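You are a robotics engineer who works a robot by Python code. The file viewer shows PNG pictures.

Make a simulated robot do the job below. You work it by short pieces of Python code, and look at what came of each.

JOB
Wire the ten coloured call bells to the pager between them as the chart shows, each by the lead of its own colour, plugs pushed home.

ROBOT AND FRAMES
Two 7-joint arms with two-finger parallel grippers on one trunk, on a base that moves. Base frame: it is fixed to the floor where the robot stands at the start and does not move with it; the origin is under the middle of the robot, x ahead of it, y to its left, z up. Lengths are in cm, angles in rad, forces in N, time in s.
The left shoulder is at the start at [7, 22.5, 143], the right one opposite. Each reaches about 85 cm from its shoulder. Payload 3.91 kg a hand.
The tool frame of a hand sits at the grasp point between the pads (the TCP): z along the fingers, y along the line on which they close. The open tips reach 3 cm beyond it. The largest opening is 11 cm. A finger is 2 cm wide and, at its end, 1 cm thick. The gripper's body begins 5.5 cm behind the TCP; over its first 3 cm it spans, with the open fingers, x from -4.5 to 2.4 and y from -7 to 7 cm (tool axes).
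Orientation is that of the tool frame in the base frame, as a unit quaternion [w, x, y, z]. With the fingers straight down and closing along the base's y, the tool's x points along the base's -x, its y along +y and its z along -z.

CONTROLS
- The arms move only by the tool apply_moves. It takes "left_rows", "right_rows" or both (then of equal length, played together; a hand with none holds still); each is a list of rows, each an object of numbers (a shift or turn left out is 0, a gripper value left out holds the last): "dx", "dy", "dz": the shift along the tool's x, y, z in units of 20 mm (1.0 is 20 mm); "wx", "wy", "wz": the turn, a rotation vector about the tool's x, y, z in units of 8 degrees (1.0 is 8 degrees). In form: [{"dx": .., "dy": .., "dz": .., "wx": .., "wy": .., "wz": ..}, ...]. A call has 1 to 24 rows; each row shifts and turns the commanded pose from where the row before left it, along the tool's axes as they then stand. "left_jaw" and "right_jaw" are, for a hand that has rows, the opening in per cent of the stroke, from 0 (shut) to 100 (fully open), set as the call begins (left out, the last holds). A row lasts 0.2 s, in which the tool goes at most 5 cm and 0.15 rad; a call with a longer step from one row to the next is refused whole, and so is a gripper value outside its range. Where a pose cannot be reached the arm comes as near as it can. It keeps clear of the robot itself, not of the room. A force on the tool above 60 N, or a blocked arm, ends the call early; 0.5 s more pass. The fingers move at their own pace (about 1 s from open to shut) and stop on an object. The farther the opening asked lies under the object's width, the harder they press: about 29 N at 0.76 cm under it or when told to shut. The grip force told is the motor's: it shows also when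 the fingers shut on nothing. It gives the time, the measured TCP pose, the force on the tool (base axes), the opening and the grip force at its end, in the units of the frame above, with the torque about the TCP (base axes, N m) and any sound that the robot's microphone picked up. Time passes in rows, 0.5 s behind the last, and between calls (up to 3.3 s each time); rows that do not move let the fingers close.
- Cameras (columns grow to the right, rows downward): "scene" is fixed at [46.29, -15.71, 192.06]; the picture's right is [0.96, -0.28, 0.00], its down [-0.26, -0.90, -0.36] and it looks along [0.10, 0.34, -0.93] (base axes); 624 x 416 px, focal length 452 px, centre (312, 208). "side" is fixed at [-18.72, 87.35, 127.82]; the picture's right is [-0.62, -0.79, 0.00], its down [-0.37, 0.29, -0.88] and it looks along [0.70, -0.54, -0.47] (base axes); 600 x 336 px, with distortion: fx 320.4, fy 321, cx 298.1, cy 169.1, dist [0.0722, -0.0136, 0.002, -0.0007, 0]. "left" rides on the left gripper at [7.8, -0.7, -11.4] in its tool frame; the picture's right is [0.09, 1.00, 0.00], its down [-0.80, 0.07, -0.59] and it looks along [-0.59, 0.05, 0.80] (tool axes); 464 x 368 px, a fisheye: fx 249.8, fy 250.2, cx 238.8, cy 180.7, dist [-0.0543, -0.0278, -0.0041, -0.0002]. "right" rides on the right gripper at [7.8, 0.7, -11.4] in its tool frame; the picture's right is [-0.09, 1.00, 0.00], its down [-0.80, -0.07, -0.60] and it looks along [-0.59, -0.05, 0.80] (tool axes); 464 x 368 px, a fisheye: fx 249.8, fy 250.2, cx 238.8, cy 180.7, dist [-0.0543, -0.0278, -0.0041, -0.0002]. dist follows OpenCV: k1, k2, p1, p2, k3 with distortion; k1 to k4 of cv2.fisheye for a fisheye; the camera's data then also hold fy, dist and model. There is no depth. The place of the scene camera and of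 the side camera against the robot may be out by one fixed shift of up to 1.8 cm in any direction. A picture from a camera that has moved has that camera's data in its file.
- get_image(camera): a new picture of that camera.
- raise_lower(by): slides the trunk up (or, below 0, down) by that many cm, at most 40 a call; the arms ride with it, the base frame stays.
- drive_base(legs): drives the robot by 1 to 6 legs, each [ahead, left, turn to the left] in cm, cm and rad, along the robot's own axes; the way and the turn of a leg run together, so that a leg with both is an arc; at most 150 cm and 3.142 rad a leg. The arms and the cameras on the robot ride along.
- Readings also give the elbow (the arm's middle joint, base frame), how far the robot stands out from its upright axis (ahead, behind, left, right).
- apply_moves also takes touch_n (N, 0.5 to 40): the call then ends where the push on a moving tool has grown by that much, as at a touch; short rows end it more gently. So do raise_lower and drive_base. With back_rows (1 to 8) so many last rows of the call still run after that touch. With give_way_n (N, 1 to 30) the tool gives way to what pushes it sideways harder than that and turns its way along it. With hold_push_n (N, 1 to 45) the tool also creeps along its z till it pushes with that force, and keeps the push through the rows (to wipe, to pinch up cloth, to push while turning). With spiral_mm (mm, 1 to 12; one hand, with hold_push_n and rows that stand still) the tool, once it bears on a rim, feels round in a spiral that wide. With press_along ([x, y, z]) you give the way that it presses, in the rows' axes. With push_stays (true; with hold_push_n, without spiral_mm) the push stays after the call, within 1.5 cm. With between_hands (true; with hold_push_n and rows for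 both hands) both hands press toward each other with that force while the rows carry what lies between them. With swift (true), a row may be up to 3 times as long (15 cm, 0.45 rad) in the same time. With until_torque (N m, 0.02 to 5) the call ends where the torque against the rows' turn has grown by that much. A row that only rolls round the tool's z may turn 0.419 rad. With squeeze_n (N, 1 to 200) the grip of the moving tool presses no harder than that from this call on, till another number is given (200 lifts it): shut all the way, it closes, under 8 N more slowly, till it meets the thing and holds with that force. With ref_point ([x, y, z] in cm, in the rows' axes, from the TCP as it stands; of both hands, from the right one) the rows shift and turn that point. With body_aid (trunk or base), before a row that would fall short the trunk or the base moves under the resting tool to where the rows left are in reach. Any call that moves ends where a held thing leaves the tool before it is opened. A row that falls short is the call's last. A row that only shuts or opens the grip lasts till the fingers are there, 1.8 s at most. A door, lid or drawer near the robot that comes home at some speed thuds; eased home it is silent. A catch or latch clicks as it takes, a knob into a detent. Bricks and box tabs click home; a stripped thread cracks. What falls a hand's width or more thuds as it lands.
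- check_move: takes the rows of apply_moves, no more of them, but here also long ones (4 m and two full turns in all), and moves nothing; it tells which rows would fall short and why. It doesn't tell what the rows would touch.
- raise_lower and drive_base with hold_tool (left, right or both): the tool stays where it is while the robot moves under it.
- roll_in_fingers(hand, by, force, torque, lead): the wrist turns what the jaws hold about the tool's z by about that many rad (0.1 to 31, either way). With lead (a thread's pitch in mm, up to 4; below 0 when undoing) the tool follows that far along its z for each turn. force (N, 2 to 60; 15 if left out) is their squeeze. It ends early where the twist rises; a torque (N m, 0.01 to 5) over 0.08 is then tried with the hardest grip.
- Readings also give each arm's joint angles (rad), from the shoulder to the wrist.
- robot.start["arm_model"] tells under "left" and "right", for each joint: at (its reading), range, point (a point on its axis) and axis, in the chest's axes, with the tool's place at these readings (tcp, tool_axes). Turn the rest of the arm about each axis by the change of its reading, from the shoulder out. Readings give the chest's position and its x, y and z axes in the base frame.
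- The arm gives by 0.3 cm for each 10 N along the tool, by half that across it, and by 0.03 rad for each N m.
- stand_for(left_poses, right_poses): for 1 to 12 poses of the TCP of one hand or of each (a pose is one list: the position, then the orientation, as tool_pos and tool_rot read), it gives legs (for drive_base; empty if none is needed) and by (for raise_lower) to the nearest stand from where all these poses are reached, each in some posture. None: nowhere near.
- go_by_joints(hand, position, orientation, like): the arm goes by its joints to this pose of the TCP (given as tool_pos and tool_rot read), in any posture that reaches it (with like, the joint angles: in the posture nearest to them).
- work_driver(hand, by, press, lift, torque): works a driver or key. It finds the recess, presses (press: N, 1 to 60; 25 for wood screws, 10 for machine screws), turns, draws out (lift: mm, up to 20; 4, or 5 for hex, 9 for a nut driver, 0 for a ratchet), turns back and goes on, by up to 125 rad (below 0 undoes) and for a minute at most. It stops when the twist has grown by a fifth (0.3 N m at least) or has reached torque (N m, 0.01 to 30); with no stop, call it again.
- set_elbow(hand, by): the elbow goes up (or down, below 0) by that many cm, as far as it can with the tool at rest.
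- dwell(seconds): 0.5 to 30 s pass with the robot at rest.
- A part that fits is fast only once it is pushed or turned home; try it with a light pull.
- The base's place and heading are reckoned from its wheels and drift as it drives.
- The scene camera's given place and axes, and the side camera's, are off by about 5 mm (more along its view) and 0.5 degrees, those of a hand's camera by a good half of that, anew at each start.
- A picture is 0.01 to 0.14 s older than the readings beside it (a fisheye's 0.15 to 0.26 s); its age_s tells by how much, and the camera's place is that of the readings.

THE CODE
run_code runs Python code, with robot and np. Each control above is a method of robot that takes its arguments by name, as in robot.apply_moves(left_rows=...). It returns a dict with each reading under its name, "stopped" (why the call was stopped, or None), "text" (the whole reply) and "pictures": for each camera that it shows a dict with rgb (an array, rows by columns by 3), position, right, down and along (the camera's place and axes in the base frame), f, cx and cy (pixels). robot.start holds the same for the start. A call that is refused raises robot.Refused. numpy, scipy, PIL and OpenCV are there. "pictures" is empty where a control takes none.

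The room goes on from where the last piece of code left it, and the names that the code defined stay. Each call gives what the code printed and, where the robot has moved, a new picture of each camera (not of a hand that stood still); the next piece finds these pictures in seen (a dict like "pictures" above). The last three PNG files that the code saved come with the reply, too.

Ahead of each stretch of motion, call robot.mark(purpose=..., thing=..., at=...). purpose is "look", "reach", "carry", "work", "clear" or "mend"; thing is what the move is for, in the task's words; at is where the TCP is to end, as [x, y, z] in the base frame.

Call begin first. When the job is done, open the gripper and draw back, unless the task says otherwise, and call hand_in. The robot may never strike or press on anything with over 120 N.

Request:
begin()

```text
The code runs in /workdir/runs/start0.
time_s: 0.0
left_tool_pos: [27.21, 35.05, 106.17]
left_tool_rot: [-0.001, 0.0, 1.0, -0.001]
left_contact_force: [-0.3, 0.8, 0.0]
left_moment: [0.01, 0.01, -0.01]
left_width: 11.01
left_gripper_force: 0.0
left_joint angles: [-0.253, 1.836, -0.342, 2.328, -0.946, -0.195, 2.253]
left_elbow: [10.68, 51.69, 149.47]
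right_tool_pos: [54.43, -36.51, 102.71]
right_tool_rot: [-0.001, 0.0, 1.0, 0.0]
right_contact_force: [-0.9, 0.4, -0.2]
right_moment: [-0.01, 0.0, 0.03]
right_width: 11.0
right_gripper_force: 0.1
right_joint angles: [0.403, 0.171, 0.096, 1.344, 0.557, -1.796, -0.702]
right_elbow: [20.45, -27.57, 116.59]
trunk travel left (down, up): [-92.5, 1.5]
robot x, y, heading: [0.1, 0.04, -0.002]
stands out: [59.7, 26.5, 59.4, 43.4]
chest position: [0.5, 0.09, 142.85]
chest axes: [[1.0, 0.0, -0.0032], [0.0, 1.0, -0.0007], [0.0032, 0.0007, 1.0]]
at 0 s; pictures: scene, right, left, side
```

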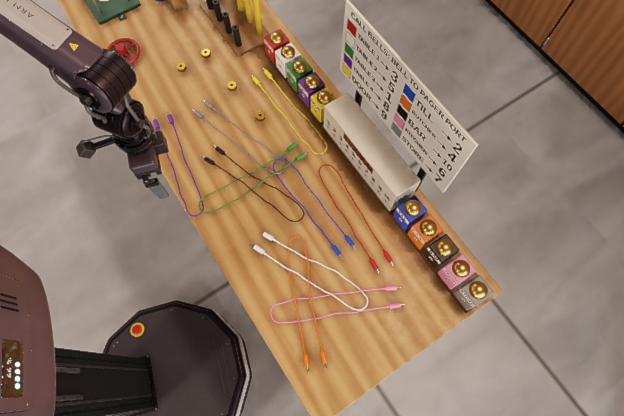

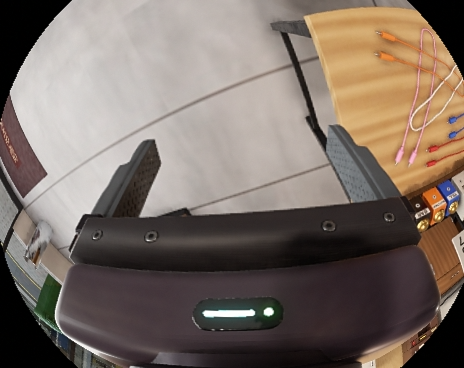

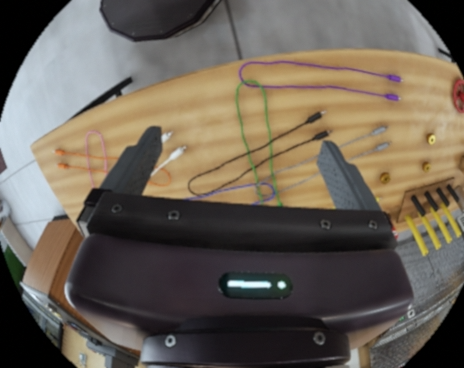

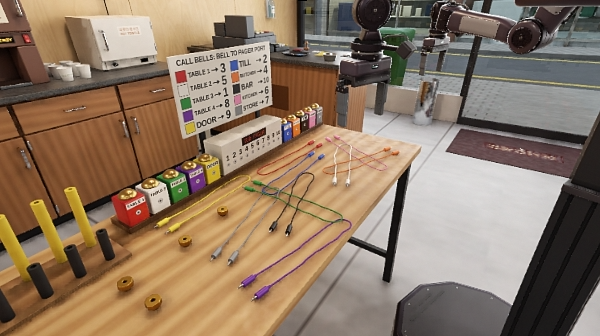

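```python
from PIL import Image
import cv2, json
print(robot.start.keys())
P=robot.start['pictures']
for k,v in P.items():
    print(k,{a:(b if a!='rgb' else b.shape) for a,b in v.items()})
def up(img,box,s,name):
    im=Image.fromarray(img).crop(box)
    im=im.resize((int(im.width*s),int(im.height*s)),Image.LANCZOS); im.save(name)
up(P['scene']['rgb'],(130,0,520,416),3.3,'a.png')
up(P['side']['rgb'],(90,20,420,320),4,'b.png')
print(json.dumps(robot.start['arm_model'],default=lambda o:o.tolist()))
```

```text
dict_keys(['stopped', 'text', 'time_s', 'left_tool_pos', 'left_tool_rot', 'left_contact_force', 'left_moment', 'left_width', 'left_gripper_force', 'left_joint angles', 'left_elbow', 'right_tool_pos', 'right_tool_rot', 'right_contact_force', 'right_moment', 'right_width', 'right_gripper_force', 'right_joint angles', 'right_elbow', 'trunk travel left (down, up)', 'robot x, y, heading', 'stands out', 'chest position', 'chest axes', 'pictures', 'arm_model'])
scene {'position': array([ 46.29, -15.71, 192.06]), 'right': array([ 0.9605, -0.2783,  0.    ]), 'down': array([-0.2599, -0.8971, -0.3572]), 'along': array([ 0.0994,  0.3431, -0.934 ]), 'f': 451.8, 'cx': 312.0, 'cy': 208.0, 'age_s': 0.087, 'rgb': (416, 624, 3)}
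right {'position': array([ 46.7 , -35.73, 114.09]), 'right': array([ 0.0876,  0.9961, -0.0013]), 'down': array([ 0.8013, -0.0697,  0.5942]), 'along': array([ 0.5918, -0.0531, -0.8044]), 'f': 249.8, 'cx': 238.8, 'cy': 180.7, 'fy': 250.2, 'dist': array([-0.0543, -0.0278, -0.0041, -0.0002]), 'model': 'fisheye', 'age_s': 0.227, 'rgb': (368, 464, 3)}
left {'position': array([ 19.5 ,  34.39, 117.53]), 'right': array([-0.0879,  0.9962, -0.0024]), 'down': array([0.8028, 0.0722, 0.5918]), 'along': array([ 0.5897,  0.0501, -0.8061]), 'f': 249.8, 'cx': 238.8, 'cy': 180.7, 'fy': 250.2, 'dist': array([-0.0543, -0.0278, -0.0041, -0.0002]), 'model': 'fisheye', 'age_s': 0.193, 'rgb': (368, 464, 3)}
side {'position': array([-18.72,  87.35, 127.82]), 'right': array([-0.6156, -0.788 ,  0.    ]), 'down': array([-0.3706,  0.2896, -0.8825]), 'along': array([ 0.6954, -0.5433, -0.4704]), 'f': 320.4, 'cx': 298.1, 'cy': 169.1, 'fy': 321.0, 'dist': array([ 0.0722, -0.0136,  0.002 , -0.0007,  0.    ]), 'model': 'radial', 'age_s': 0.073, 'rgb': (336, 600, 3)}
{"left": {"at": [-0.25377, 1.83574, -0.34156, 2.32844, -0.94527, -0.19495, 2.25252], "range": [[-1.15192, 2.96706], [-0.40143, 2.56563], [-2.56563, 2.56563], [0.03491, 2.51327], [-1.46608, 1.46608], [-2.00713, 2.00713], [-3.00197, 3.00197]], "point": [[6.54, 15.4, 0.05], [6.54, 22.4, 0.06], [7.13, 31.08, 2.35], [10.15, 51.52, 6.59], [27.36, 35.97, -10.09], [26.48, 34.84, -17.45], [26.5, 34.84, -22.95]], "axis": [[0.0, -1.0, -0.0007], [0.9688, 0.0002, -0.2479], [-0.0649, -0.9649, -0.2543], [-0.5499, 0.2473, -0.7978], [-0.6194, -0.7615, 0.1909], [-0.7762, 0.6305, -0.0035], [-0.0045, 0.0, 1.0]], "slides": [false, false, false, false, false, false, false], "tcp": [26.57, 34.84, -36.45], "tool_axes": [[-1.0, 0.0005, -0.0045], [0.0005, 1.0, 0.0], [0.0045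, 0.0, -1.0]]}, "right": {"at": [0.40369, 0.17087, 0.09652, 1.34443, 0.55606, -1.79664, -0.70127], "range": [[-1.15192, 2.96706], [-0.40143, 2.56563], [-2.56563, 2.56563], [0.03491, 2.51327], [-1.46608, 1.46608], [-2.00713, 2.00713], [-3.00197, 3.00197]], "point": [[6.54, -15.6, 0.03], [6.54, -22.6, 0.02], [10.05, -24.13, -8.12], [20.06, -27.88, -26.31], [48.11, -31.89, -22.69], [53.69, -36.61, -20.99], [53.72, -36.61, -26.49]], "axis": [[0.0, -1.0, -0.0007], [-0.9184, 0.0003, -0.3957], [0.39, -0.1694, -0.9051], [-0.1555, -0.9809, 0.1166], [0.1763, -0.1437, -0.9738], [-0.6451, -0.7641, -0.0041], [0.0054, 0.0008, -1.0]], "slides": [false, false, false, false, false, false, false], "tcp": [53.79, -36.6, -39.99], "tool_axes": [[-1.0, -0.0001, -0.0054], [-0.0001, 1.0, 0.0008], [0.0054, 0.0008, -1.0]]}}
at 0 s; pictures: a.png, b.png
```

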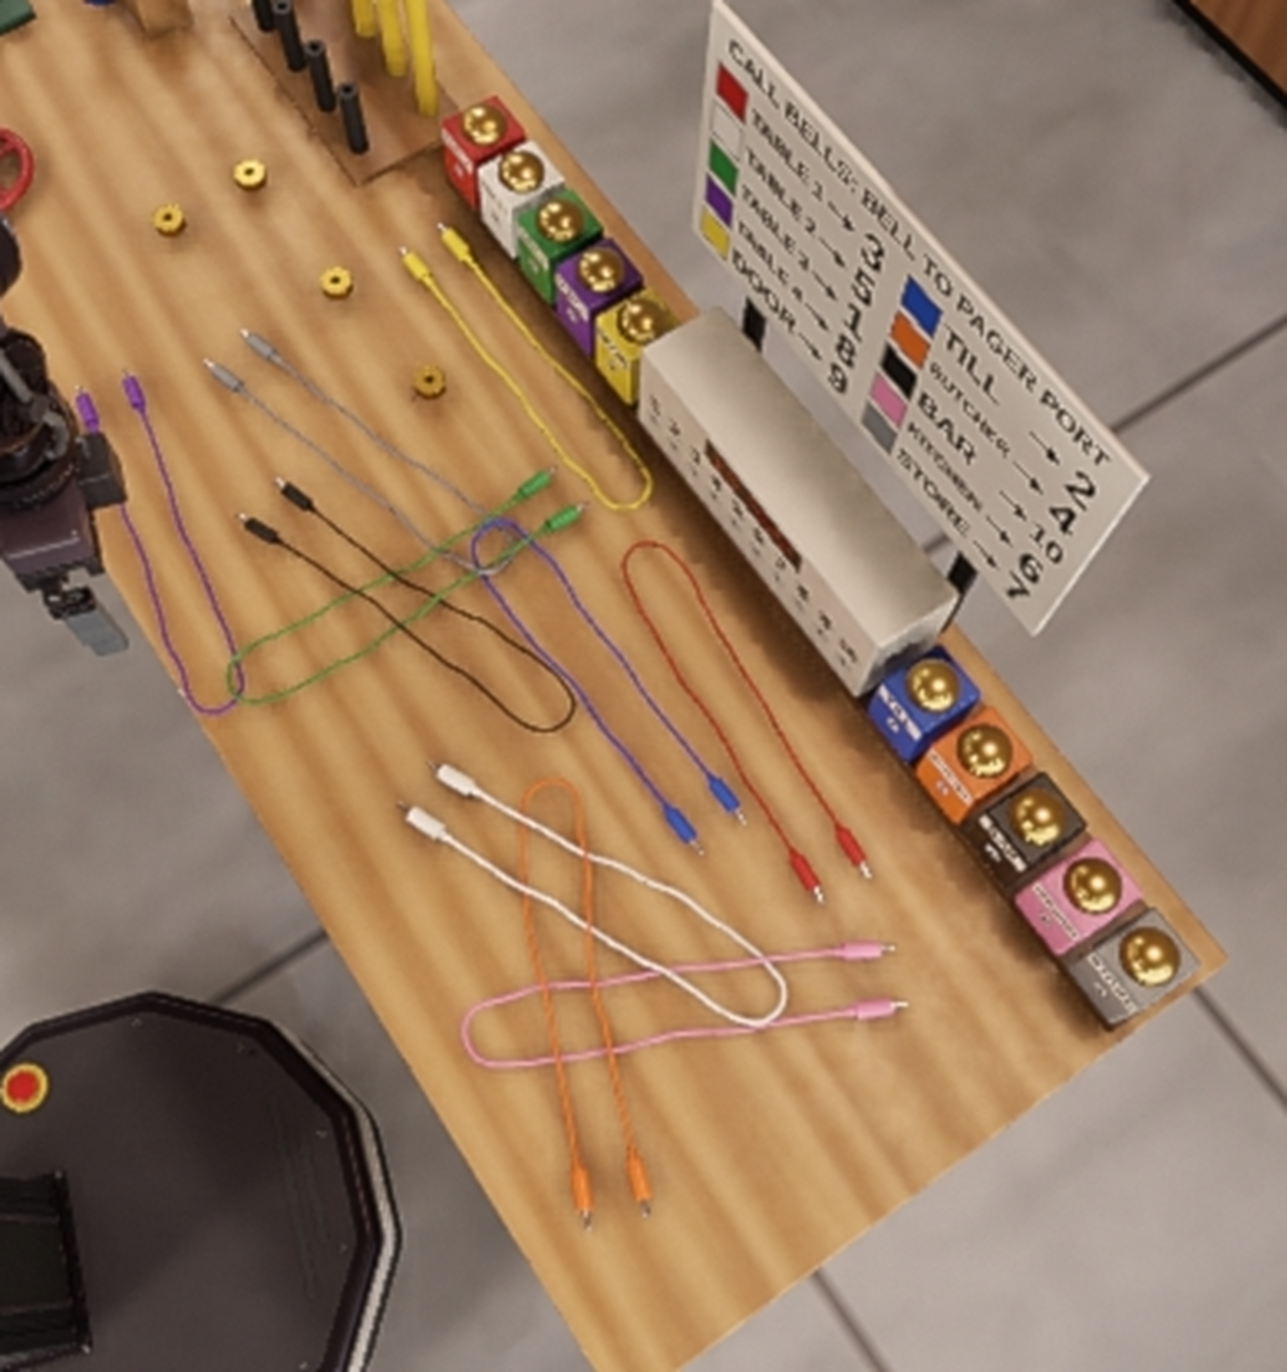

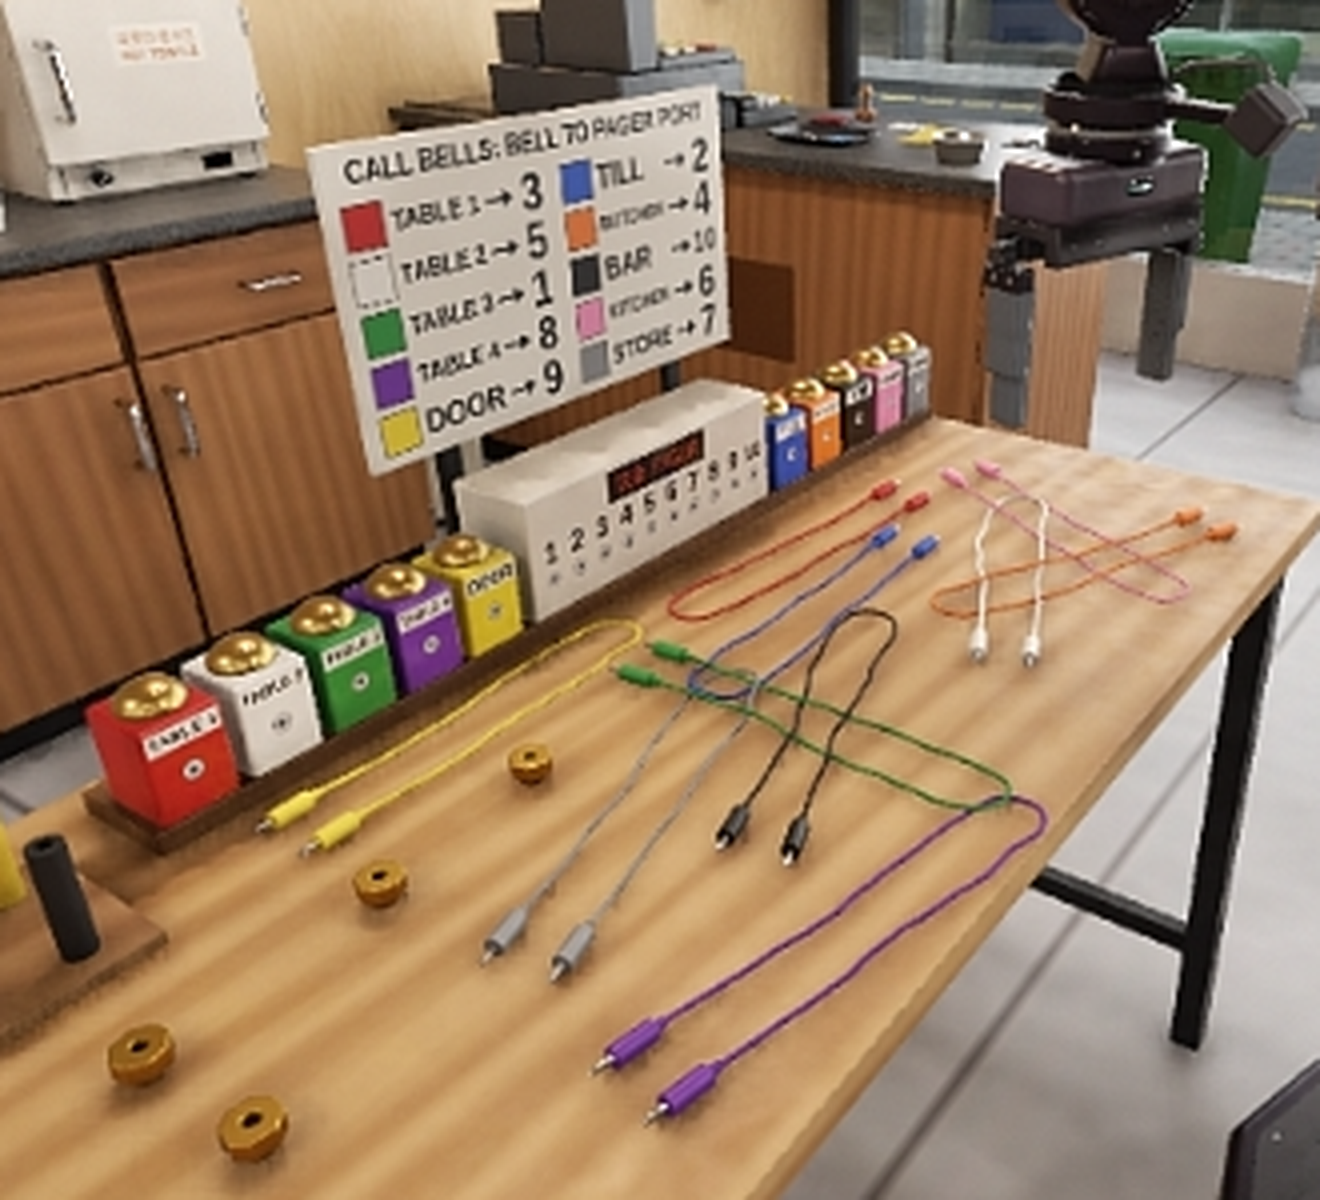

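```python
from scipy.spatial.transform import Rotation as Rot
from scipy.optimize import least_squares
from PIL import ImageDraw
np.set_printoptions(precision=2,suppress=True,linewidth=160)
def camR(c): return np.array([c['right'],c['down'],c['along']],float)
def proj(c,X):
    X=np.atleast_2d(np.array(X,float)); p=(X-c['position'])@camR(c).T
    f=c['f']; fy=c.get('fy',f); m=c.get('model')
    if m=='fisheye':
        r=np.hypot(p[:,0],p[:,1]); th=np.arctan2(r,p[:,2]); k=c['dist']
        td=th*(1+k[0]*th**2+k[1]*th**4+k[2]*th**6+k[3]*th**8)
        x=p[:,0]/np.maximum(r,1e-9)*td; y=p[:,1]/np.maximum(r,1e-9)*td
    else:
        x=p[:,0]/p[:,2]; y=p[:,1]/p[:,2]
        if m=='radial':
            k1,k2,p1,p2,k3=c['dist']; r2=x*x+y*y; s=1+k1*r2+k2*r2**2+k3*r2**3
            x,y=x*s+2*p1*x*y+p2*(r2+2*x*x), y*s+p1*(r2+2*y*y)+2*p2*x*y
    return np.stack([c['cx']+f*x,c['cy']+fy*y],1)
def ray(c,uv):
    f=c['f']; fy=c.get('fy',f); m=c.get('model')
    x=(uv[0]-c['cx'])/f; y=(uv[1]-c['cy'])/fy
    if m=='fisheye':
        td=np.hypot(x,y); k=c['dist']; th=td
        for i in range(30): th=td/(1+k[0]*th**2+k[1]*th**4+k[2]*th**6+k[3]*th**8)
        d=np.array([x/max(td,1e-9)*np.sin(th),y/max(td,1e-9)*np.sin(th),np.cos(th)])
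    else:
        if m=='radial':
            q=cv2.undistortPoints(np.array([[[uv[0],uv[1]]]],float),np.array([[f,0,c['cx']],[0,fy,c['cy']],[0,0,1]]),np.array(c['dist']))[0,0]; x,y=q
        d=np.array([x,y,1.]); d/=np.linalg.norm(d)
    return np.array(c['position'],float), camR(c).T@d
def onz(c,uv,z):
    o,d=ray(c,uv); return o+d*(z-o[2])/d[2]
def tri(obs):
    A=np.zeros((3,3)); b=np.zeros(3); rs=[ray(c,uv) for c,uv in obs]
    for o,d in rs:
        M=np.eye(3)-np.outer(d,d); A+=M; b+=M@o
    X=np.linalg.solve(A,b)
    return X,[round(float(np.linalg.norm(np.cross(X-o,d))),2) for o,d in rs]
def zoom(c,box,s,name,pts=None,grid=10):
    img=c['rgb'] if isinstance(c,dict) else c
    im=Image.fromarray(img).crop(box); im=im.resize((int(im.width*s),int(im.height*s)),Image.BICUBIC)
    d=ImageDraw.Draw(im)
    if grid:
        for u in range((box[0]//grid+1)*grid,box[2],grid):
            x=(u-box[0]+.5)*s; d.line([x,0,x,6],fill=(0,255,255)); d.text((x-8,7),str(u),fill=(0,255,255))
        for v in range((box[1]//grid+1)*grid,box[3],grid):
            y=(v-box[1]+.5)*s; d.line([0,y,6,y],fill=(0,255,255)); d.text((8,y-5),str(v),fill=(0,255,255))
    if pts is not None:
        for u,v in pts:
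            x=(u-box[0]+.5)*s; y=(v-box[1]+.5)*s
            d.line([x-4,y,x+4,y],fill=(0,255,0)); d.line([x,y-4,x,y+4],fill=(0,255,0))
    if name: im.save(name)
    return im
S0=P['scene']; D0=P['side']
# rough picks from a.png / b.png
sa=lambda x,y:(130+x/3.3-.5,y/3.3-.5)
sb=lambda x,y:(90+x/4-.5,20+y/4-.5)
pairs={'yel1':((455,243),(293,808)),'yel2':((417,266),(336,831)),'gry1':((260,346),(507,929)),'gry2':((228,378),(573,948)),
'blk1':((296,495),(733,825)),'blk2':((261,531),(796,836)),'pur1':((134,393),(636,1041)),'pur2':((88,412),(688,1088)),
'grn1':((534,485),(638,677)),'grn2':((563,519),(670,653)),'red1':((851,848),(884,490)),'red2':((805,873),(917,501)),
'blu1':((724,795),(884,537)),'blu2':((681,826),(925,546)),'wht1':((456,781),(979,642)),'wht2':((425,823),(1033,647)),
'pnk1':((863,950),(954,478)),'pnk2':((875,1009),(988,468)),'org1':((638,1175),(1187,517)),'org2':((581,1187),(1220,534)),
'nut1':((430,380),(531,757)),'nut2':((336,282),(380,877)),'nut3':((249,173),(141,1047)),'nut4':((168,219),(253,1119)),
'bellR':((483,122),(152,692)),'bellY':((641,320),(463,549)),'bellG':((1148,957),(902,343)),'corner':((1227,962),(935,412))}
for k,(a,b) in pairs.items():
    print(k,*tri([(S0,sa(*a)),(D0,sb(*b))]))
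zoom(D0,(100,110,240,240),9,'a.png')
zoom(D0,(210,90,340,190),10,'b.png')
zoom(S0,(310,80,450,230),8,'c.png')
```

```text
yel1 [57.52 73.29 75.99] [0.51, 0.51]
yel2 [53.5  71.9  75.87] [0.47, 0.47]
gry1 [37.78 67.38 76.18] [0.26, 0.26]
gry2 [34.3  65.04 75.92] [0.25, 0.25]
blk1 [37.78 51.71 75.92] [0.17, 0.17]
blk2 [34.2  49.17 75.97] [0.05, 0.05]
pur1 [25.92 65.73 76.17] [0.2, 0.2]
pur2 [21.68 65.11 76.07] [0.08, 0.08]
grn1 [58.09 47.   75.52] [0.24, 0.24]
grn2 [59.67 43.1  75.51] [0.2, 0.2]
red1 [74.09  8.33 75.53] [0.02, 0.02]
red2 [69.9   7.44 75.5 ] [0.06, 0.06]
blu1 [65.65 15.41 75.41] [0.01, 0.01]
blu2 [61.5  13.86 75.57] [0.02, 0.02]
wht1 [45.01 22.58 75.78] [0.08, 0.08]
wht2 [41.73 19.8  75.84] [0.05, 0.05]
pnk1 [72.23  0.3  75.41] [0.01, 0.01]
pnk2 [71.64 -4.22 75.56] [0.11, 0.11]
org1 [ 50.58 -10.81  75.51] [0.15, 0.15]
org2 [ 46.31 -10.42  75.36] [0.2, 0.2]
nut1 [51.73 59.07 76.83] [0.33, 0.33]
nut2 [45.92 71.63 76.9 ] [0.34, 0.34]
nut3 [40.62 85.63 77.18] [0.48, 0.48]
nut4 [32.34 82.58 77.3 ] [0.35, 0.35]
bellR [62.32 78.59 84.68] [0.54, 0.54]
bellY [70.06 54.86 84.41] [0.35, 0.35]
bellG [89.81 -7.2  84.38] [0.08, 0.08]
corner [ 94.85 -11.48  75.79] [4.81, 4.81]
at 0 s; pictures: a.png, b.png, c.png
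```

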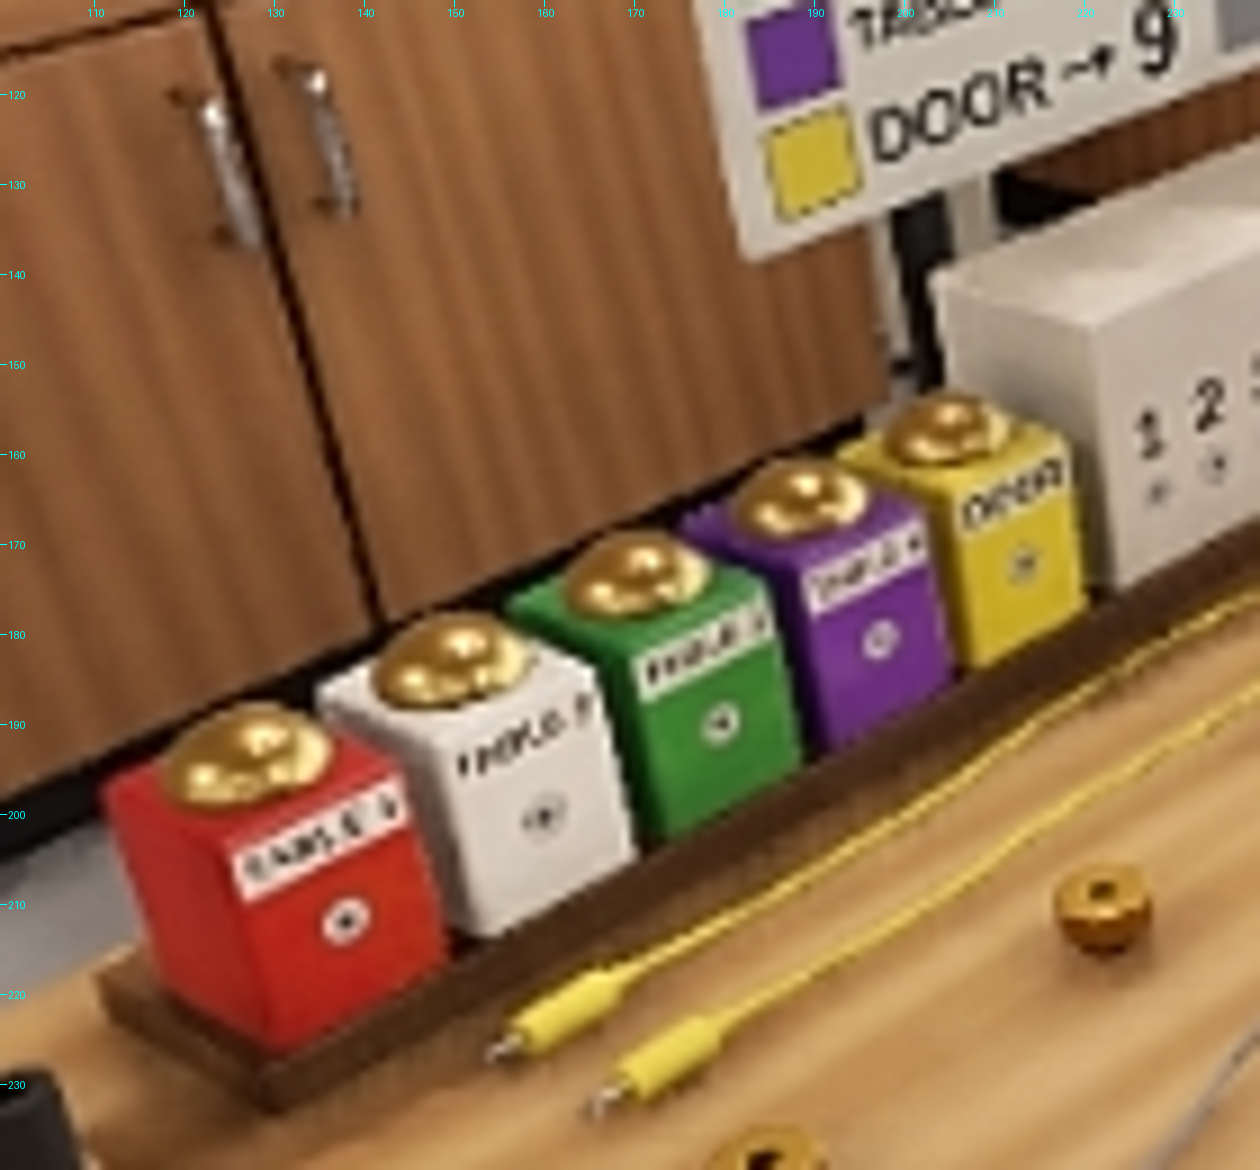

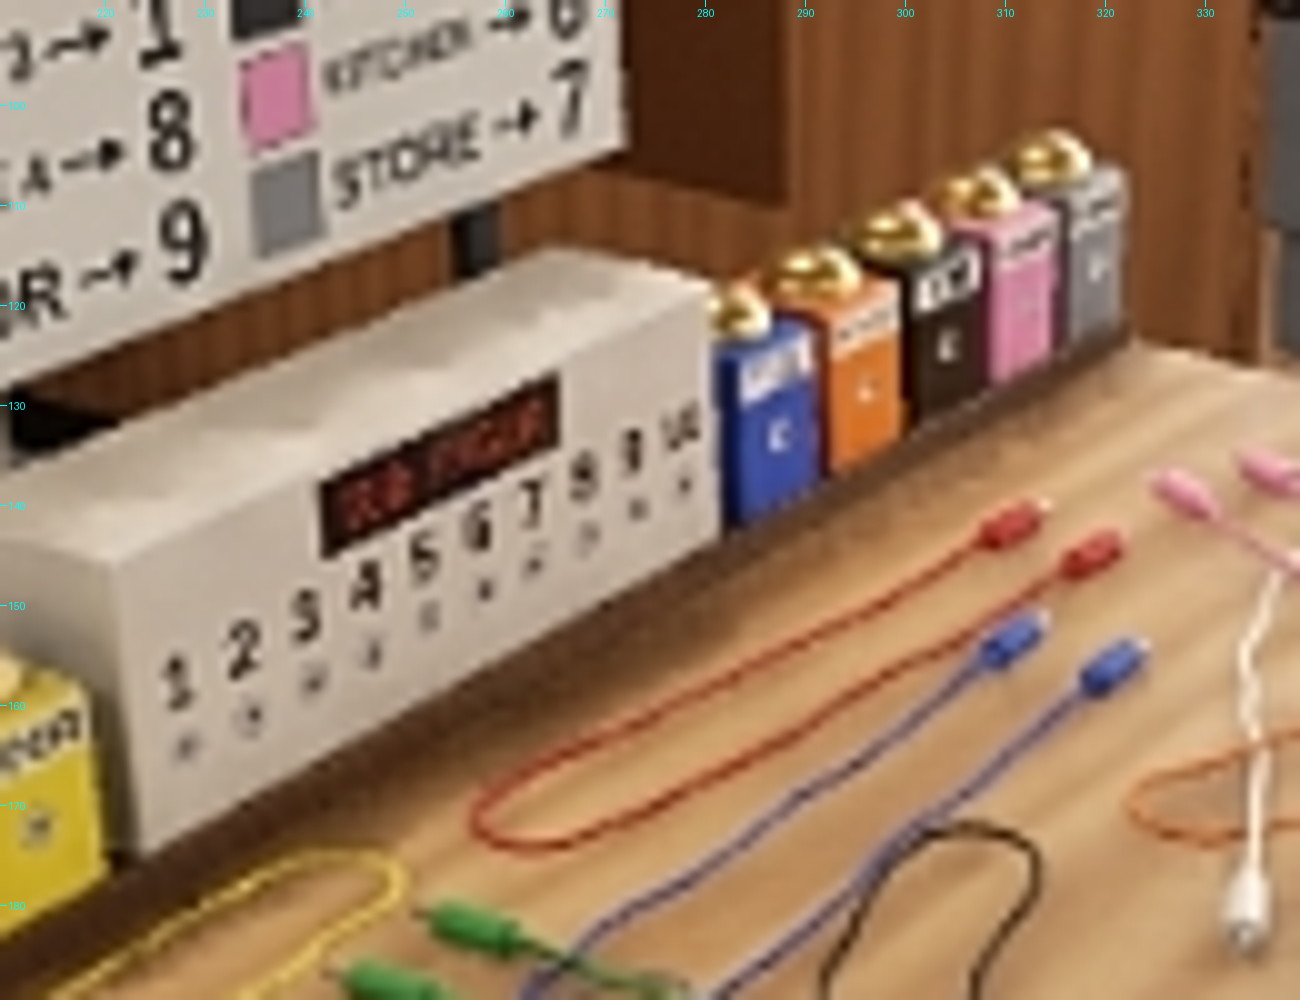

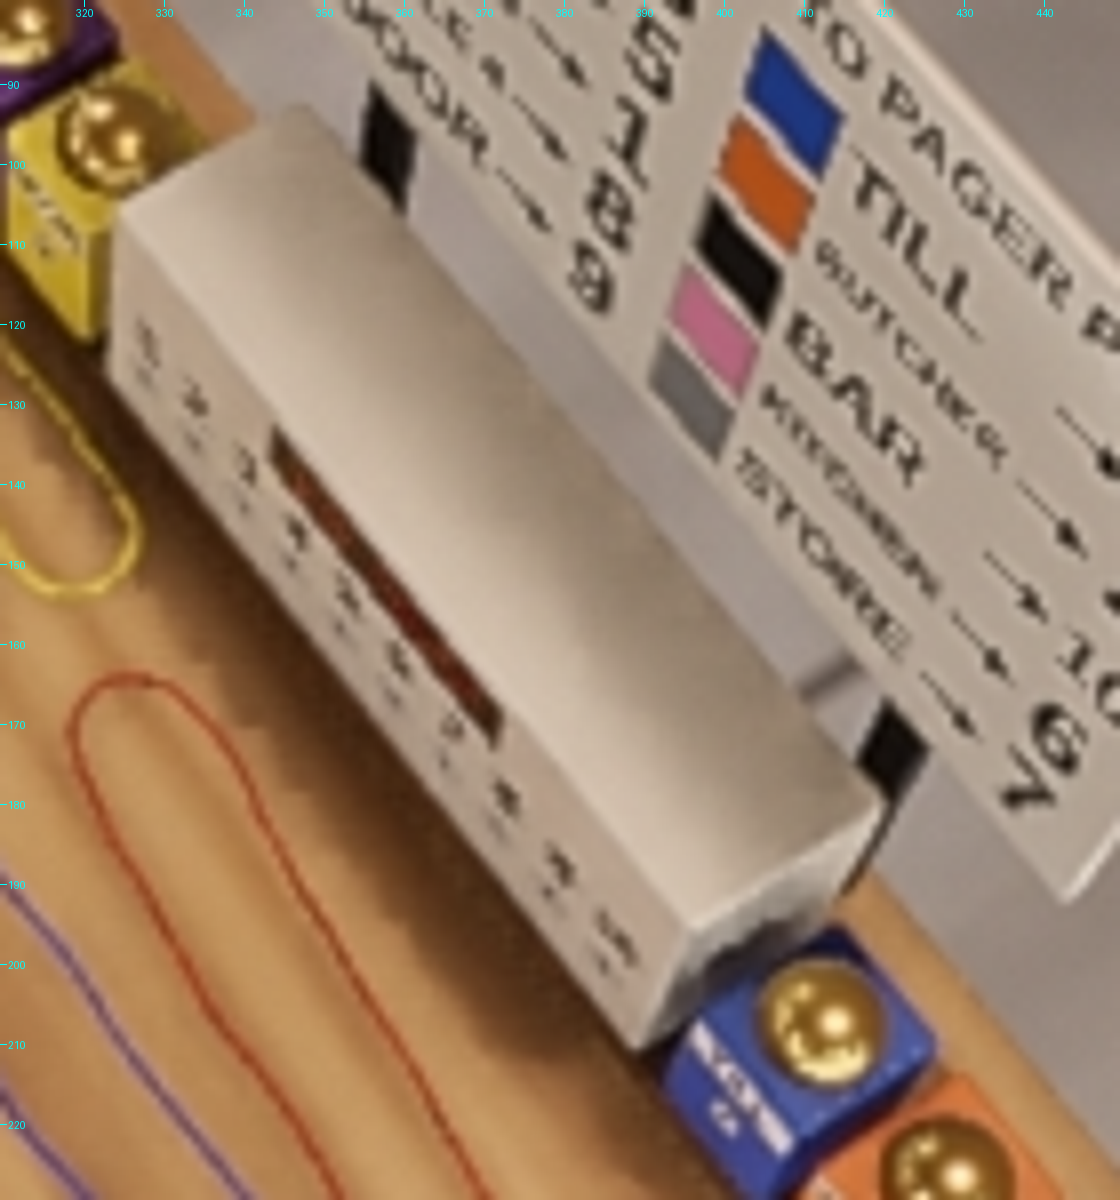

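```python
za=lambda x,y:(100+x/9-.5,110+y/9-.5)
zb=lambda x,y:(210+x/10-.5,90+y/10-.5)
zc=lambda x,y:(310+x/8-.5,80+y/8-.5)
portD=[zb(*p) for p in [(186,746),(251,716),(314,684),(372,656),(430,620),(486,592),(536,564),(589,538),(638,510),(684,485)]]
portS=[zc(*p) for p in [(146,378),(195,441),(246,502),(292,560),(342,625),(395,692),(447,756),(499,826),(552,893),(605,965)]]
for i in range(10): print(i+1,*tri([(S0,portS[i]),(D0,portD[i])]))
print('Y',*tri([(S0,zc(46,250)),(D0,za(1023,565))]))
print('B',*tri([(S0,zc(727,1118)),(D0,zb(781,436))]))
print('pagerTL',*tri([(S0,zc(118,208)),(D0,zb(112,562))]))
print('pagerTR',*tri([(S0,zc(695,930)),(D0,zb(711,287))]))
print('pagerBL',*tri([(S0,zc(104,375)),(D0,zb(143,855))]))
print('pagerBR',*tri([(S0,zc(638,1052)),(D0,zb(721,535))]))
print('pagerTL back',*tri([(S0,zc(298,102)),(D0,za(932,275))]))
print('chart BL',*tri([(S0,sa(694,238)),(D0,sb(372,474))]))
print('chart BR',*tri([(S0,sa(1035,633)),(D0,sb(729,339))]))
print('chart TL',*tri([(S0,sa(716,2)),(D0,sb(307,148))]))
print('chart TR',*tri([(S0,sa(1150,477)),(D0,sb(717,85))]))
zoom(P['left'],(20,40,464,260),3.4,'a.png',grid=20)
zoom(P['right'],(300,0,464,260),5,'b.png',grid=20)
zoom(S0,(385,190,505,320),9,'c.png')
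```

```text
1 [69.31 47.89 79.88] [0.23, 0.23]
2 [70.26 45.04 79.72] [0.23, 0.23]
3 [71.24 42.17 79.69] [0.27, 0.27]
4 [72.06 39.5  79.67] [0.32, 0.32]
5 [72.95 36.56 79.85] [0.26, 0.26]
6 [73.93 33.64 79.77] [0.26, 0.26]
7 [74.9  30.86 79.77] [0.23, 0.23]
8 [75.79 27.92 79.71] [0.21, 0.21]
9 [76.69 25.07 79.79] [0.19, 0.19]
10 [77.62 22.19 79.74] [0.1, 0.1]
Y [67.38 54.03 79.75] [0.26, 0.26]
B [79.7  15.97 79.61] [0.1, 0.1]
pagerTL [68.66 50.07 87.35] [0.4, 0.4]
pagerTR [78.64 20.   87.06] [0.15, 0.15]
pagerBL [68.49 50.14 76.92] [0.2, 0.2]
pagerBR [78.48 19.89 76.72] [0.09, 0.09]
pagerTL back [75.9  52.52 87.4 ] [0.28, 0.28]
chart BL [75.77 58.5  89.46] [0.08, 0.08]
chart BR [89.25 16.97 89.52] [0.28, 0.28]
chart TL [ 75.94  58.89 113.43] [0.35, 0.35]
chart TR [ 89.62  16.82 113.41] [0.25, 0.25]
at 0 s; pictures: a.png, b.png, c.png
```

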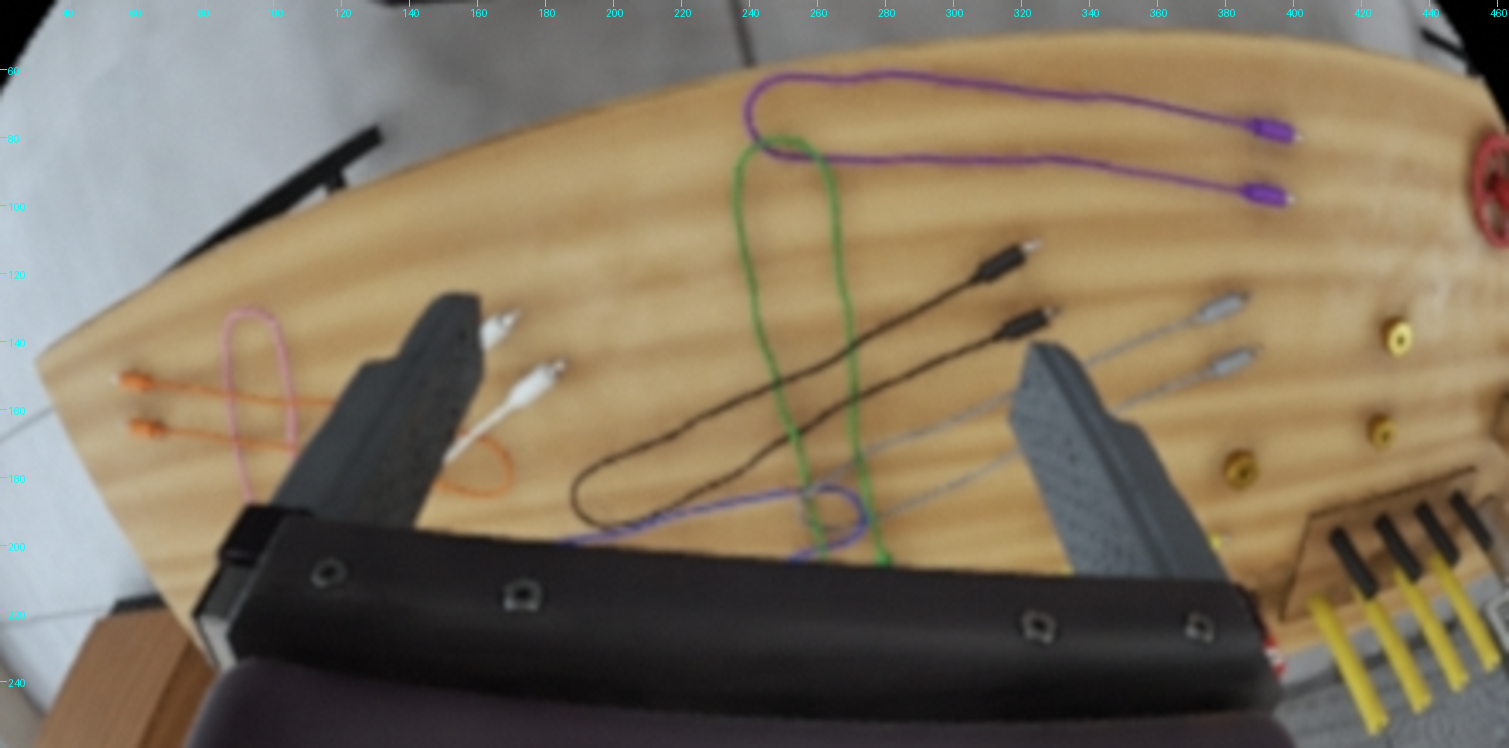

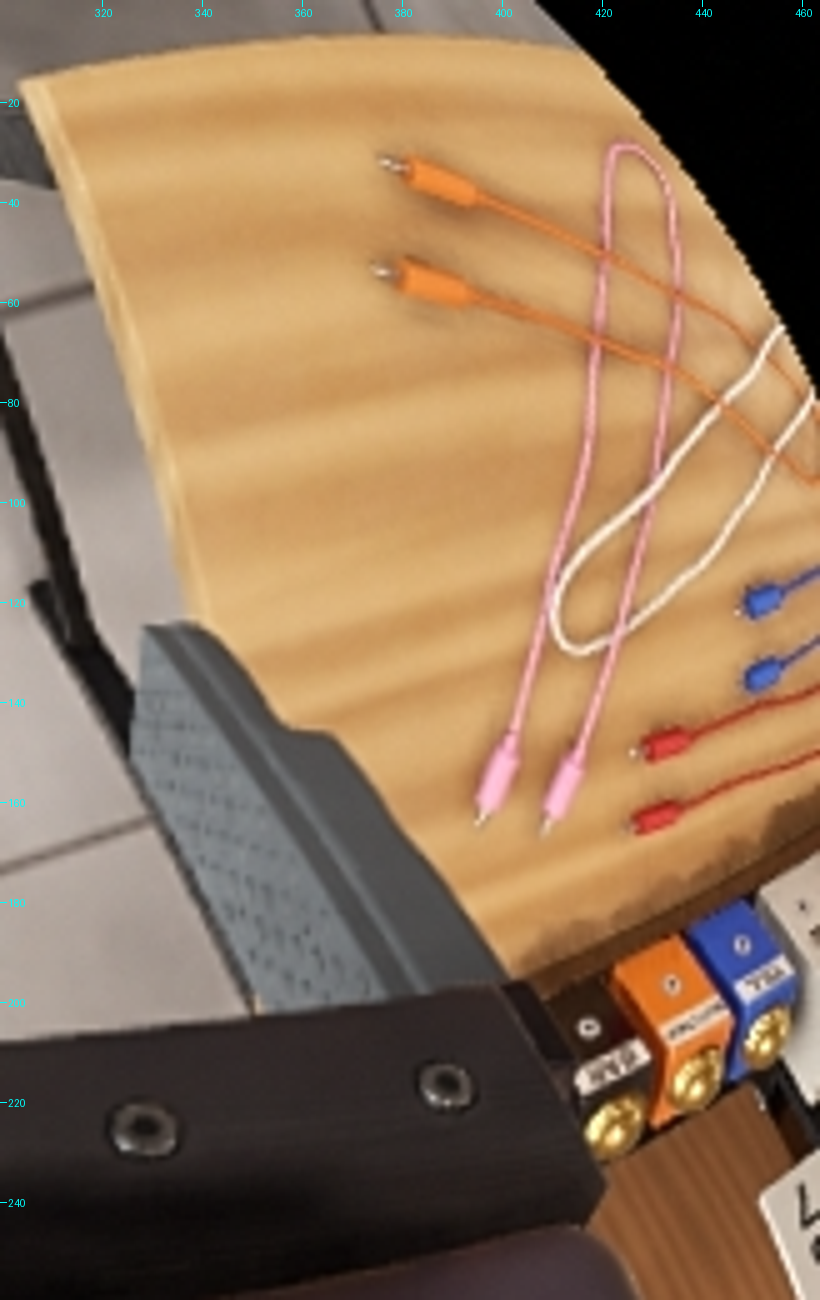

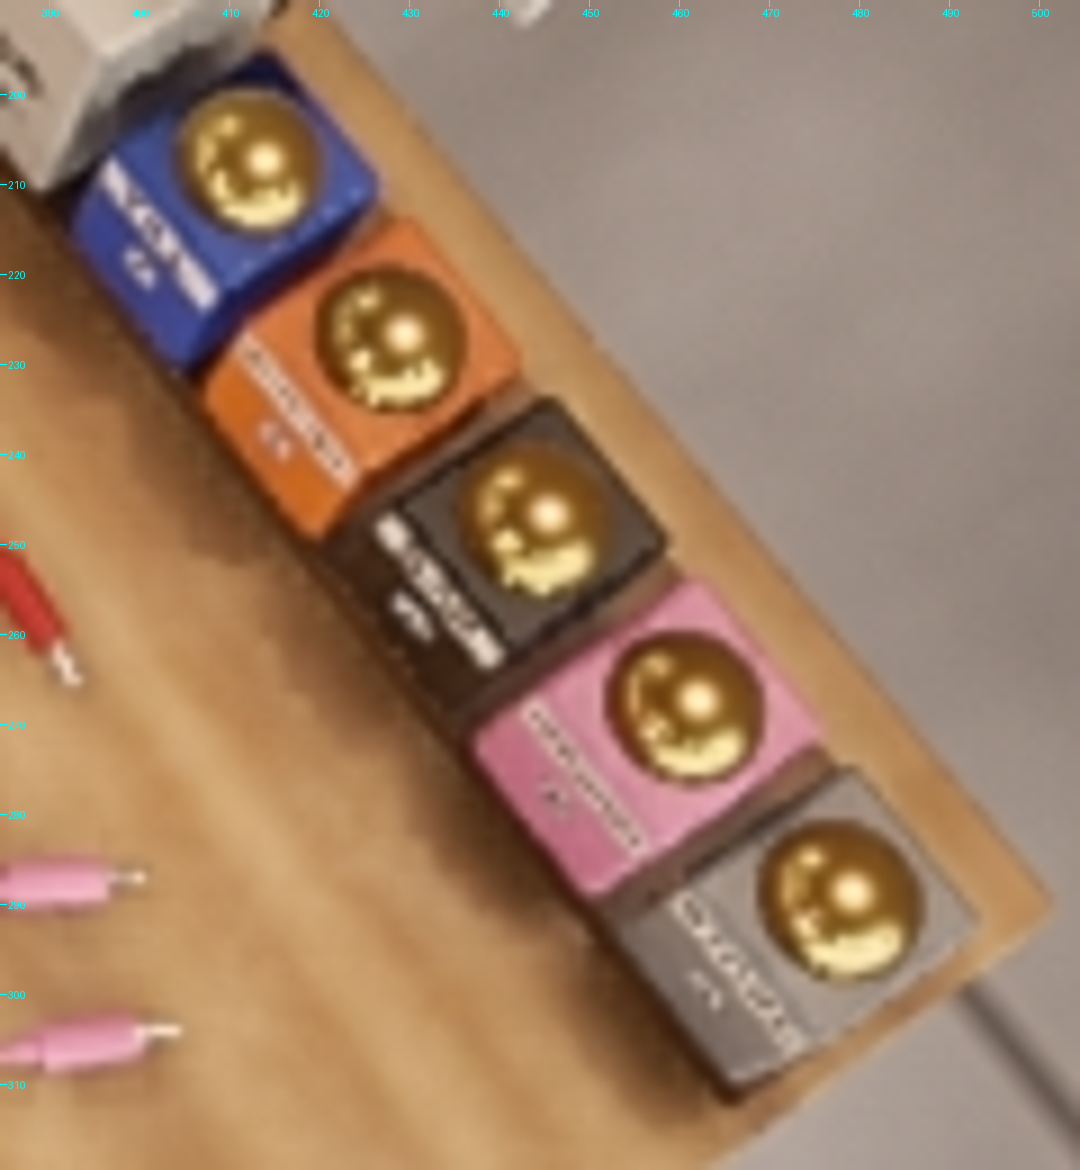

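```python
L0=P['left']; R0=P['right']
la=lambda x,y:(20+x/3.4-.5,40+y/3.4-.5)
ra=lambda x,y:(300+x/5-.5,y/5-.5)
zs=lambda x,y:(385+x/9-.5,190+y/9-.5)
obs=[]
for k,(a,b) in pairs.items():
    if k in('corner',) or k.startswith('bell'): continue
    obs+= [(k,'S',sa(*a)),(k,'D',sb(*b))]
for i in range(10): obs+=[('p%d'%(i+1),'S',portS[i]),('p%d'%(i+1),'D',portD[i])]
obs+=[('sY','S',zc(46,250)),('sY','D',za(1023,565)),('sB','S',zs(141,270)),('sB','D',zb(781,436)),('sB','R',ra(742,944)),
('sO','S',zs(276,440)),('sO','D',zb(866,391)),('sO','R',ra(672,985)),('sK','S',zs(412,616)),('sK','D',zb(948,347)),('sK','R',ra(589,1027)),
('sP','S',zs(556,798)),('sP','D',zb(1026,305)),('sE','S',zs(707,990)),('sE','D',zb(1099,267)),('p10','R',ra(803,906))]
for k,p in {'pur2':(1272,129),'pur1':(1266,194),'blk2':(1002,262),'blk1':(1025,323),'gry2':(1221,307),'gry1':(1232,361),'wht1':(534,383),'org2':(137,381),'org1':(147,429),'nut1':(1240,470),'nut2':(1381,433),'nut4':(1398,338)}.items(): obs.append((k,'L',la(*p)))
for k,p in {'org2':(439,181),'org1':(432,281),'pnk2':(496,782),'pnk1':(564,789),'red2':(665,744),'red1':(655,818),'blu2':(764,601),'blu1':(763,676)}.items(): obs.append((k,'R',ra(*p)))
cams0={'S':S0,'D':D0,'L':L0,'R':R0}
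names=sorted({o[0] for o in obs})
def adj(c,p):
    c=dict(c); M=Rot.from_rotvec(p[3:6]).as_matrix()
    c['position']=np.array(c['position'])+p[:3]
    for a in('right','down','along'): c[a]=M@np.array(c[a])
    return c
X0=np.array([tri([(cams0[c],uv) for k,c,uv in obs if k==n])[0] for n in names])
plugn=[i for i,n in enumerate(names) if n[:3] in('yel','gry','blk','pur','grn','red','blu','wht','pnk','org')]
sockn=[i for i,n in enumerate(names) if n[0]=='s' or (n[0]=='p' and n[1].isdigit())]
def res(x):
    sh=x[:3]; cp=x[3:27].reshape(4,6); zp,zk=x[27:29]; X=x[29:].reshape(-1,3)
    cs={k:adj(cams0[k],cp[i]+(np.r_[sh,0,0,0] if k in'SD' else 0)) for i,k in enumerate('SDLR')}
    r=[(proj(cs[c],X[names.index(k)])[0]-uv)/0.5 for k,c,uv in obs]
    r.append(sh/1.0)
    for i in range(4): r.append(cp[i]/(np.r_[[.4]*3,[.006]*3] if i<2 else np.r_[[.2]*3,[.004]*3]))
    r.append((X[plugn,2]-zp)/.05); r.append((X[sockn,2]-zk)/.05)
    return np.concatenate(r)
sol=least_squares(res,np.r_[np.zeros(27),75.7,79.8,X0.ravel()],loss='soft_l1')
x=sol.x; print('shift',x[:3]); print(np.round(x[3:27].reshape(4,6),3),x[27:29],np.sqrt(np.mean(sol.fun**2)))
PT=dict(zip(names,x[29:].reshape(-1,3)))
CS={k:adj(cams0[k],x[3:27].reshape(4,6)[i]+(np.r_[x[:3],0,0,0] if k in'SD' else 0)) for i,k in enumerate('SDLR')}
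Q=np.array([X for i,X in enumerate(x[29:].reshape(-1,3)) if i in sockn]); 
uu=np.linalg.svd(Q[:,:2]-Q[:,:2].mean(0))[2][0]; uu*=np.sign(uu[1]); ang=np.arctan2(-uu[0],uu[1]); print('angle',ang,np.degrees(ang))
RT=Rot.from_euler('z',ang).as_matrix()
for n in names: print(n,PT[n],RT.T@PT[n])
for k,p in {'red':(345,920),'white':(543,817),'green':(720,722),'purple':(880,640)}.items():
    o,d=ray(CS['D'],za(*p)); nn=RT[:,0]; t=(np.mean(Q@nn)-o@nn)/(d@nn); print(k,RT.T@(o+t*d))
def topview(c,z,n0,n1,u0,u1,s,name,RT_=None,marks=None):
    RT_=RT if RT_ is None else RT_
    us=np.arange(u1,u0,-1/s); ns=np.arange(n1,n0,-1/s)
    U,N=np.meshgrid(us,ns); X=np.stack([N.ravel(),U.ravel(),np.full(U.size,z)],1)@RT_.T
    uv=proj(c,X).astype(np.float32).reshape(*U.shape,2)
    im=Image.fromarray(cv2.remap(c['rgb'],uv[...,0],uv[...,1],cv2.INTER_CUBIC)); d=ImageDraw.Draw(im)
    st=10 if u1-u0>40 else (5 if u1-u0>16 else 1)
    for u in range(int(np.ceil(u0/st))*st,int(u1)+1,st):
        d.text(((u1-u)*s+2,2),str(u),fill=(0,255,255))
        for n in range(int(np.ceil(n0/st))*st,int(n1)+1,st):
            xx,yy=(u1-u)*s,(n1-n)*s; d.line([xx-3,yy,xx+3,yy],fill=(0,255,255)); d.line([xx,yy-3,xx,yy+3],fill=(0,255,255))
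    for n in range(int(np.ceil(n0/st))*st,int(n1)+1,st): d.text((2,(n1-n)*s+2),str(n),fill=(0,255,255))
    if marks is not None:
        for n,u in marks:
            xx,yy=(u1-u)*s,(n1-n)*s; d.ellipse([xx-2,yy-2,xx+2,yy+2],outline=(0,255,0))
    if name: im.save(name)
    return im
topview(CS['S'],x[27]-.3,-10,100,-50,90,11,'a.png')
```

```text
shift [-0.13  1.79 -0.65]
[[ 0.14  0.02 -0.44 -0.01 -0.   -0.  ]
 [-0.17  0.13  0.25  0.   -0.   -0.  ]
 [-0.17 -0.09  0.74 -0.   -0.    0.  ]
 [ 0.18  0.05 -0.33 -0.01  0.   -0.01]] [74.34 78.61] 7.441592867106463
angle 0.30634971051478654 17.552545467551806
blk1 [38.48 52.68 74.34] [52.58 38.62 74.34]
blk2 [34.86 50.21 74.35] [48.38 37.36 74.35]
blu1 [66.12 16.32 74.34] [67.96 -4.38 74.34]
blu2 [61.95 14.81 74.35] [63.53 -4.57 74.35]
grn1 [58.72 48.03 74.33] [70.47 28.08 74.33]
grn2 [60.28 44.1  74.34] [70.77 23.87 74.34]
gry1 [38.7  68.59 74.35] [57.58 53.73 74.35]
gry2 [35.06 66.21 74.33] [53.4  52.55 74.33]
nut1 [51.23 60.73 75.46] [67.16 42.45 75.46]
nut2 [46.2  73.05 75.56] [66.08 55.72 75.56]
nut3 [41.5  87.14 75.4 ] [65.85 70.57 75.4 ]
nut4 [33.31 84.09 75.34] [57.12 70.13 75.34]
org1 [50.78 -9.97 74.33] [ 45.41 -24.83  74.33]
org2 [46.5  -9.55 74.33] [ 41.46 -23.13  74.33]
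p1 [69.97 48.94 78.61] [81.48 25.56 78.61]
p10 [78.1  23.14 78.61] [81.45 -1.49 78.61]
p2 [70.87 46.06 78.6 ] [81.46 22.54 78.6 ]
p3 [71.83 43.18 78.6 ] [81.51 19.51 78.6 ]
p4 [72.65 40.51 78.6 ] [81.49 16.71 78.6 ]
p5 [73.58 37.58 78.61] [81.48 13.64 78.61]
p6 [74.52 34.64 78.61] [81.5  10.56 78.61]
p7 [75.47 31.86 78.61] [81.56  7.61 78.61]
p8 [76.33 28.9  78.61] [81.49  4.54 78.61]
p9 [77.25 26.05 78.61] [81.51  1.54 78.61]
pnk1 [72.62  1.23 74.35] [ 69.61 -20.73  74.35]
pnk2 [72.06 -3.35 74.36] [ 67.69 -24.93  74.36]
pur1 [26.66 67.02 74.35] [45.63 55.86 74.35]
pur2 [22.35 66.41 74.33] [41.34 56.58 74.33]
red1 [74.54  9.21 74.35] [ 73.85 -13.7   74.35]
red2 [70.3   8.32 74.34] [ 69.54 -13.27  74.34]
sB [80.07 16.89 78.6 ] [81.43 -8.04 78.6 ]
sE [87.76 -7.18 78.61] [ 81.51 -33.31  78.61]
sK [83.88  4.96 78.61] [ 81.48 -20.56  78.61]
sO [82.02 10.95 78.6 ] [ 81.5 -14.3  78.6]
sP [85.8  -1.06 78.61] [ 81.49 -26.89  78.61]
sY [68.04 55.1  78.6 ] [81.49 32.01 78.6 ]
wht1 [45.43 23.53 74.35] [50.41  8.73 74.35]
wht2 [42.16 20.75 74.36] [46.45  7.07 74.36]
yel1 [58.39 74.56 74.35] [78.16 53.48 74.35]
yel2 [54.31 73.16 74.34] [73.84 53.38 74.34]
red [81.49 57.27 78.53]
white [81.49 51.   78.52]
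green [81.49 44.7  78.61]
purple [81.49 38.37 78.55]
at 0 s; pictures: a.png
```

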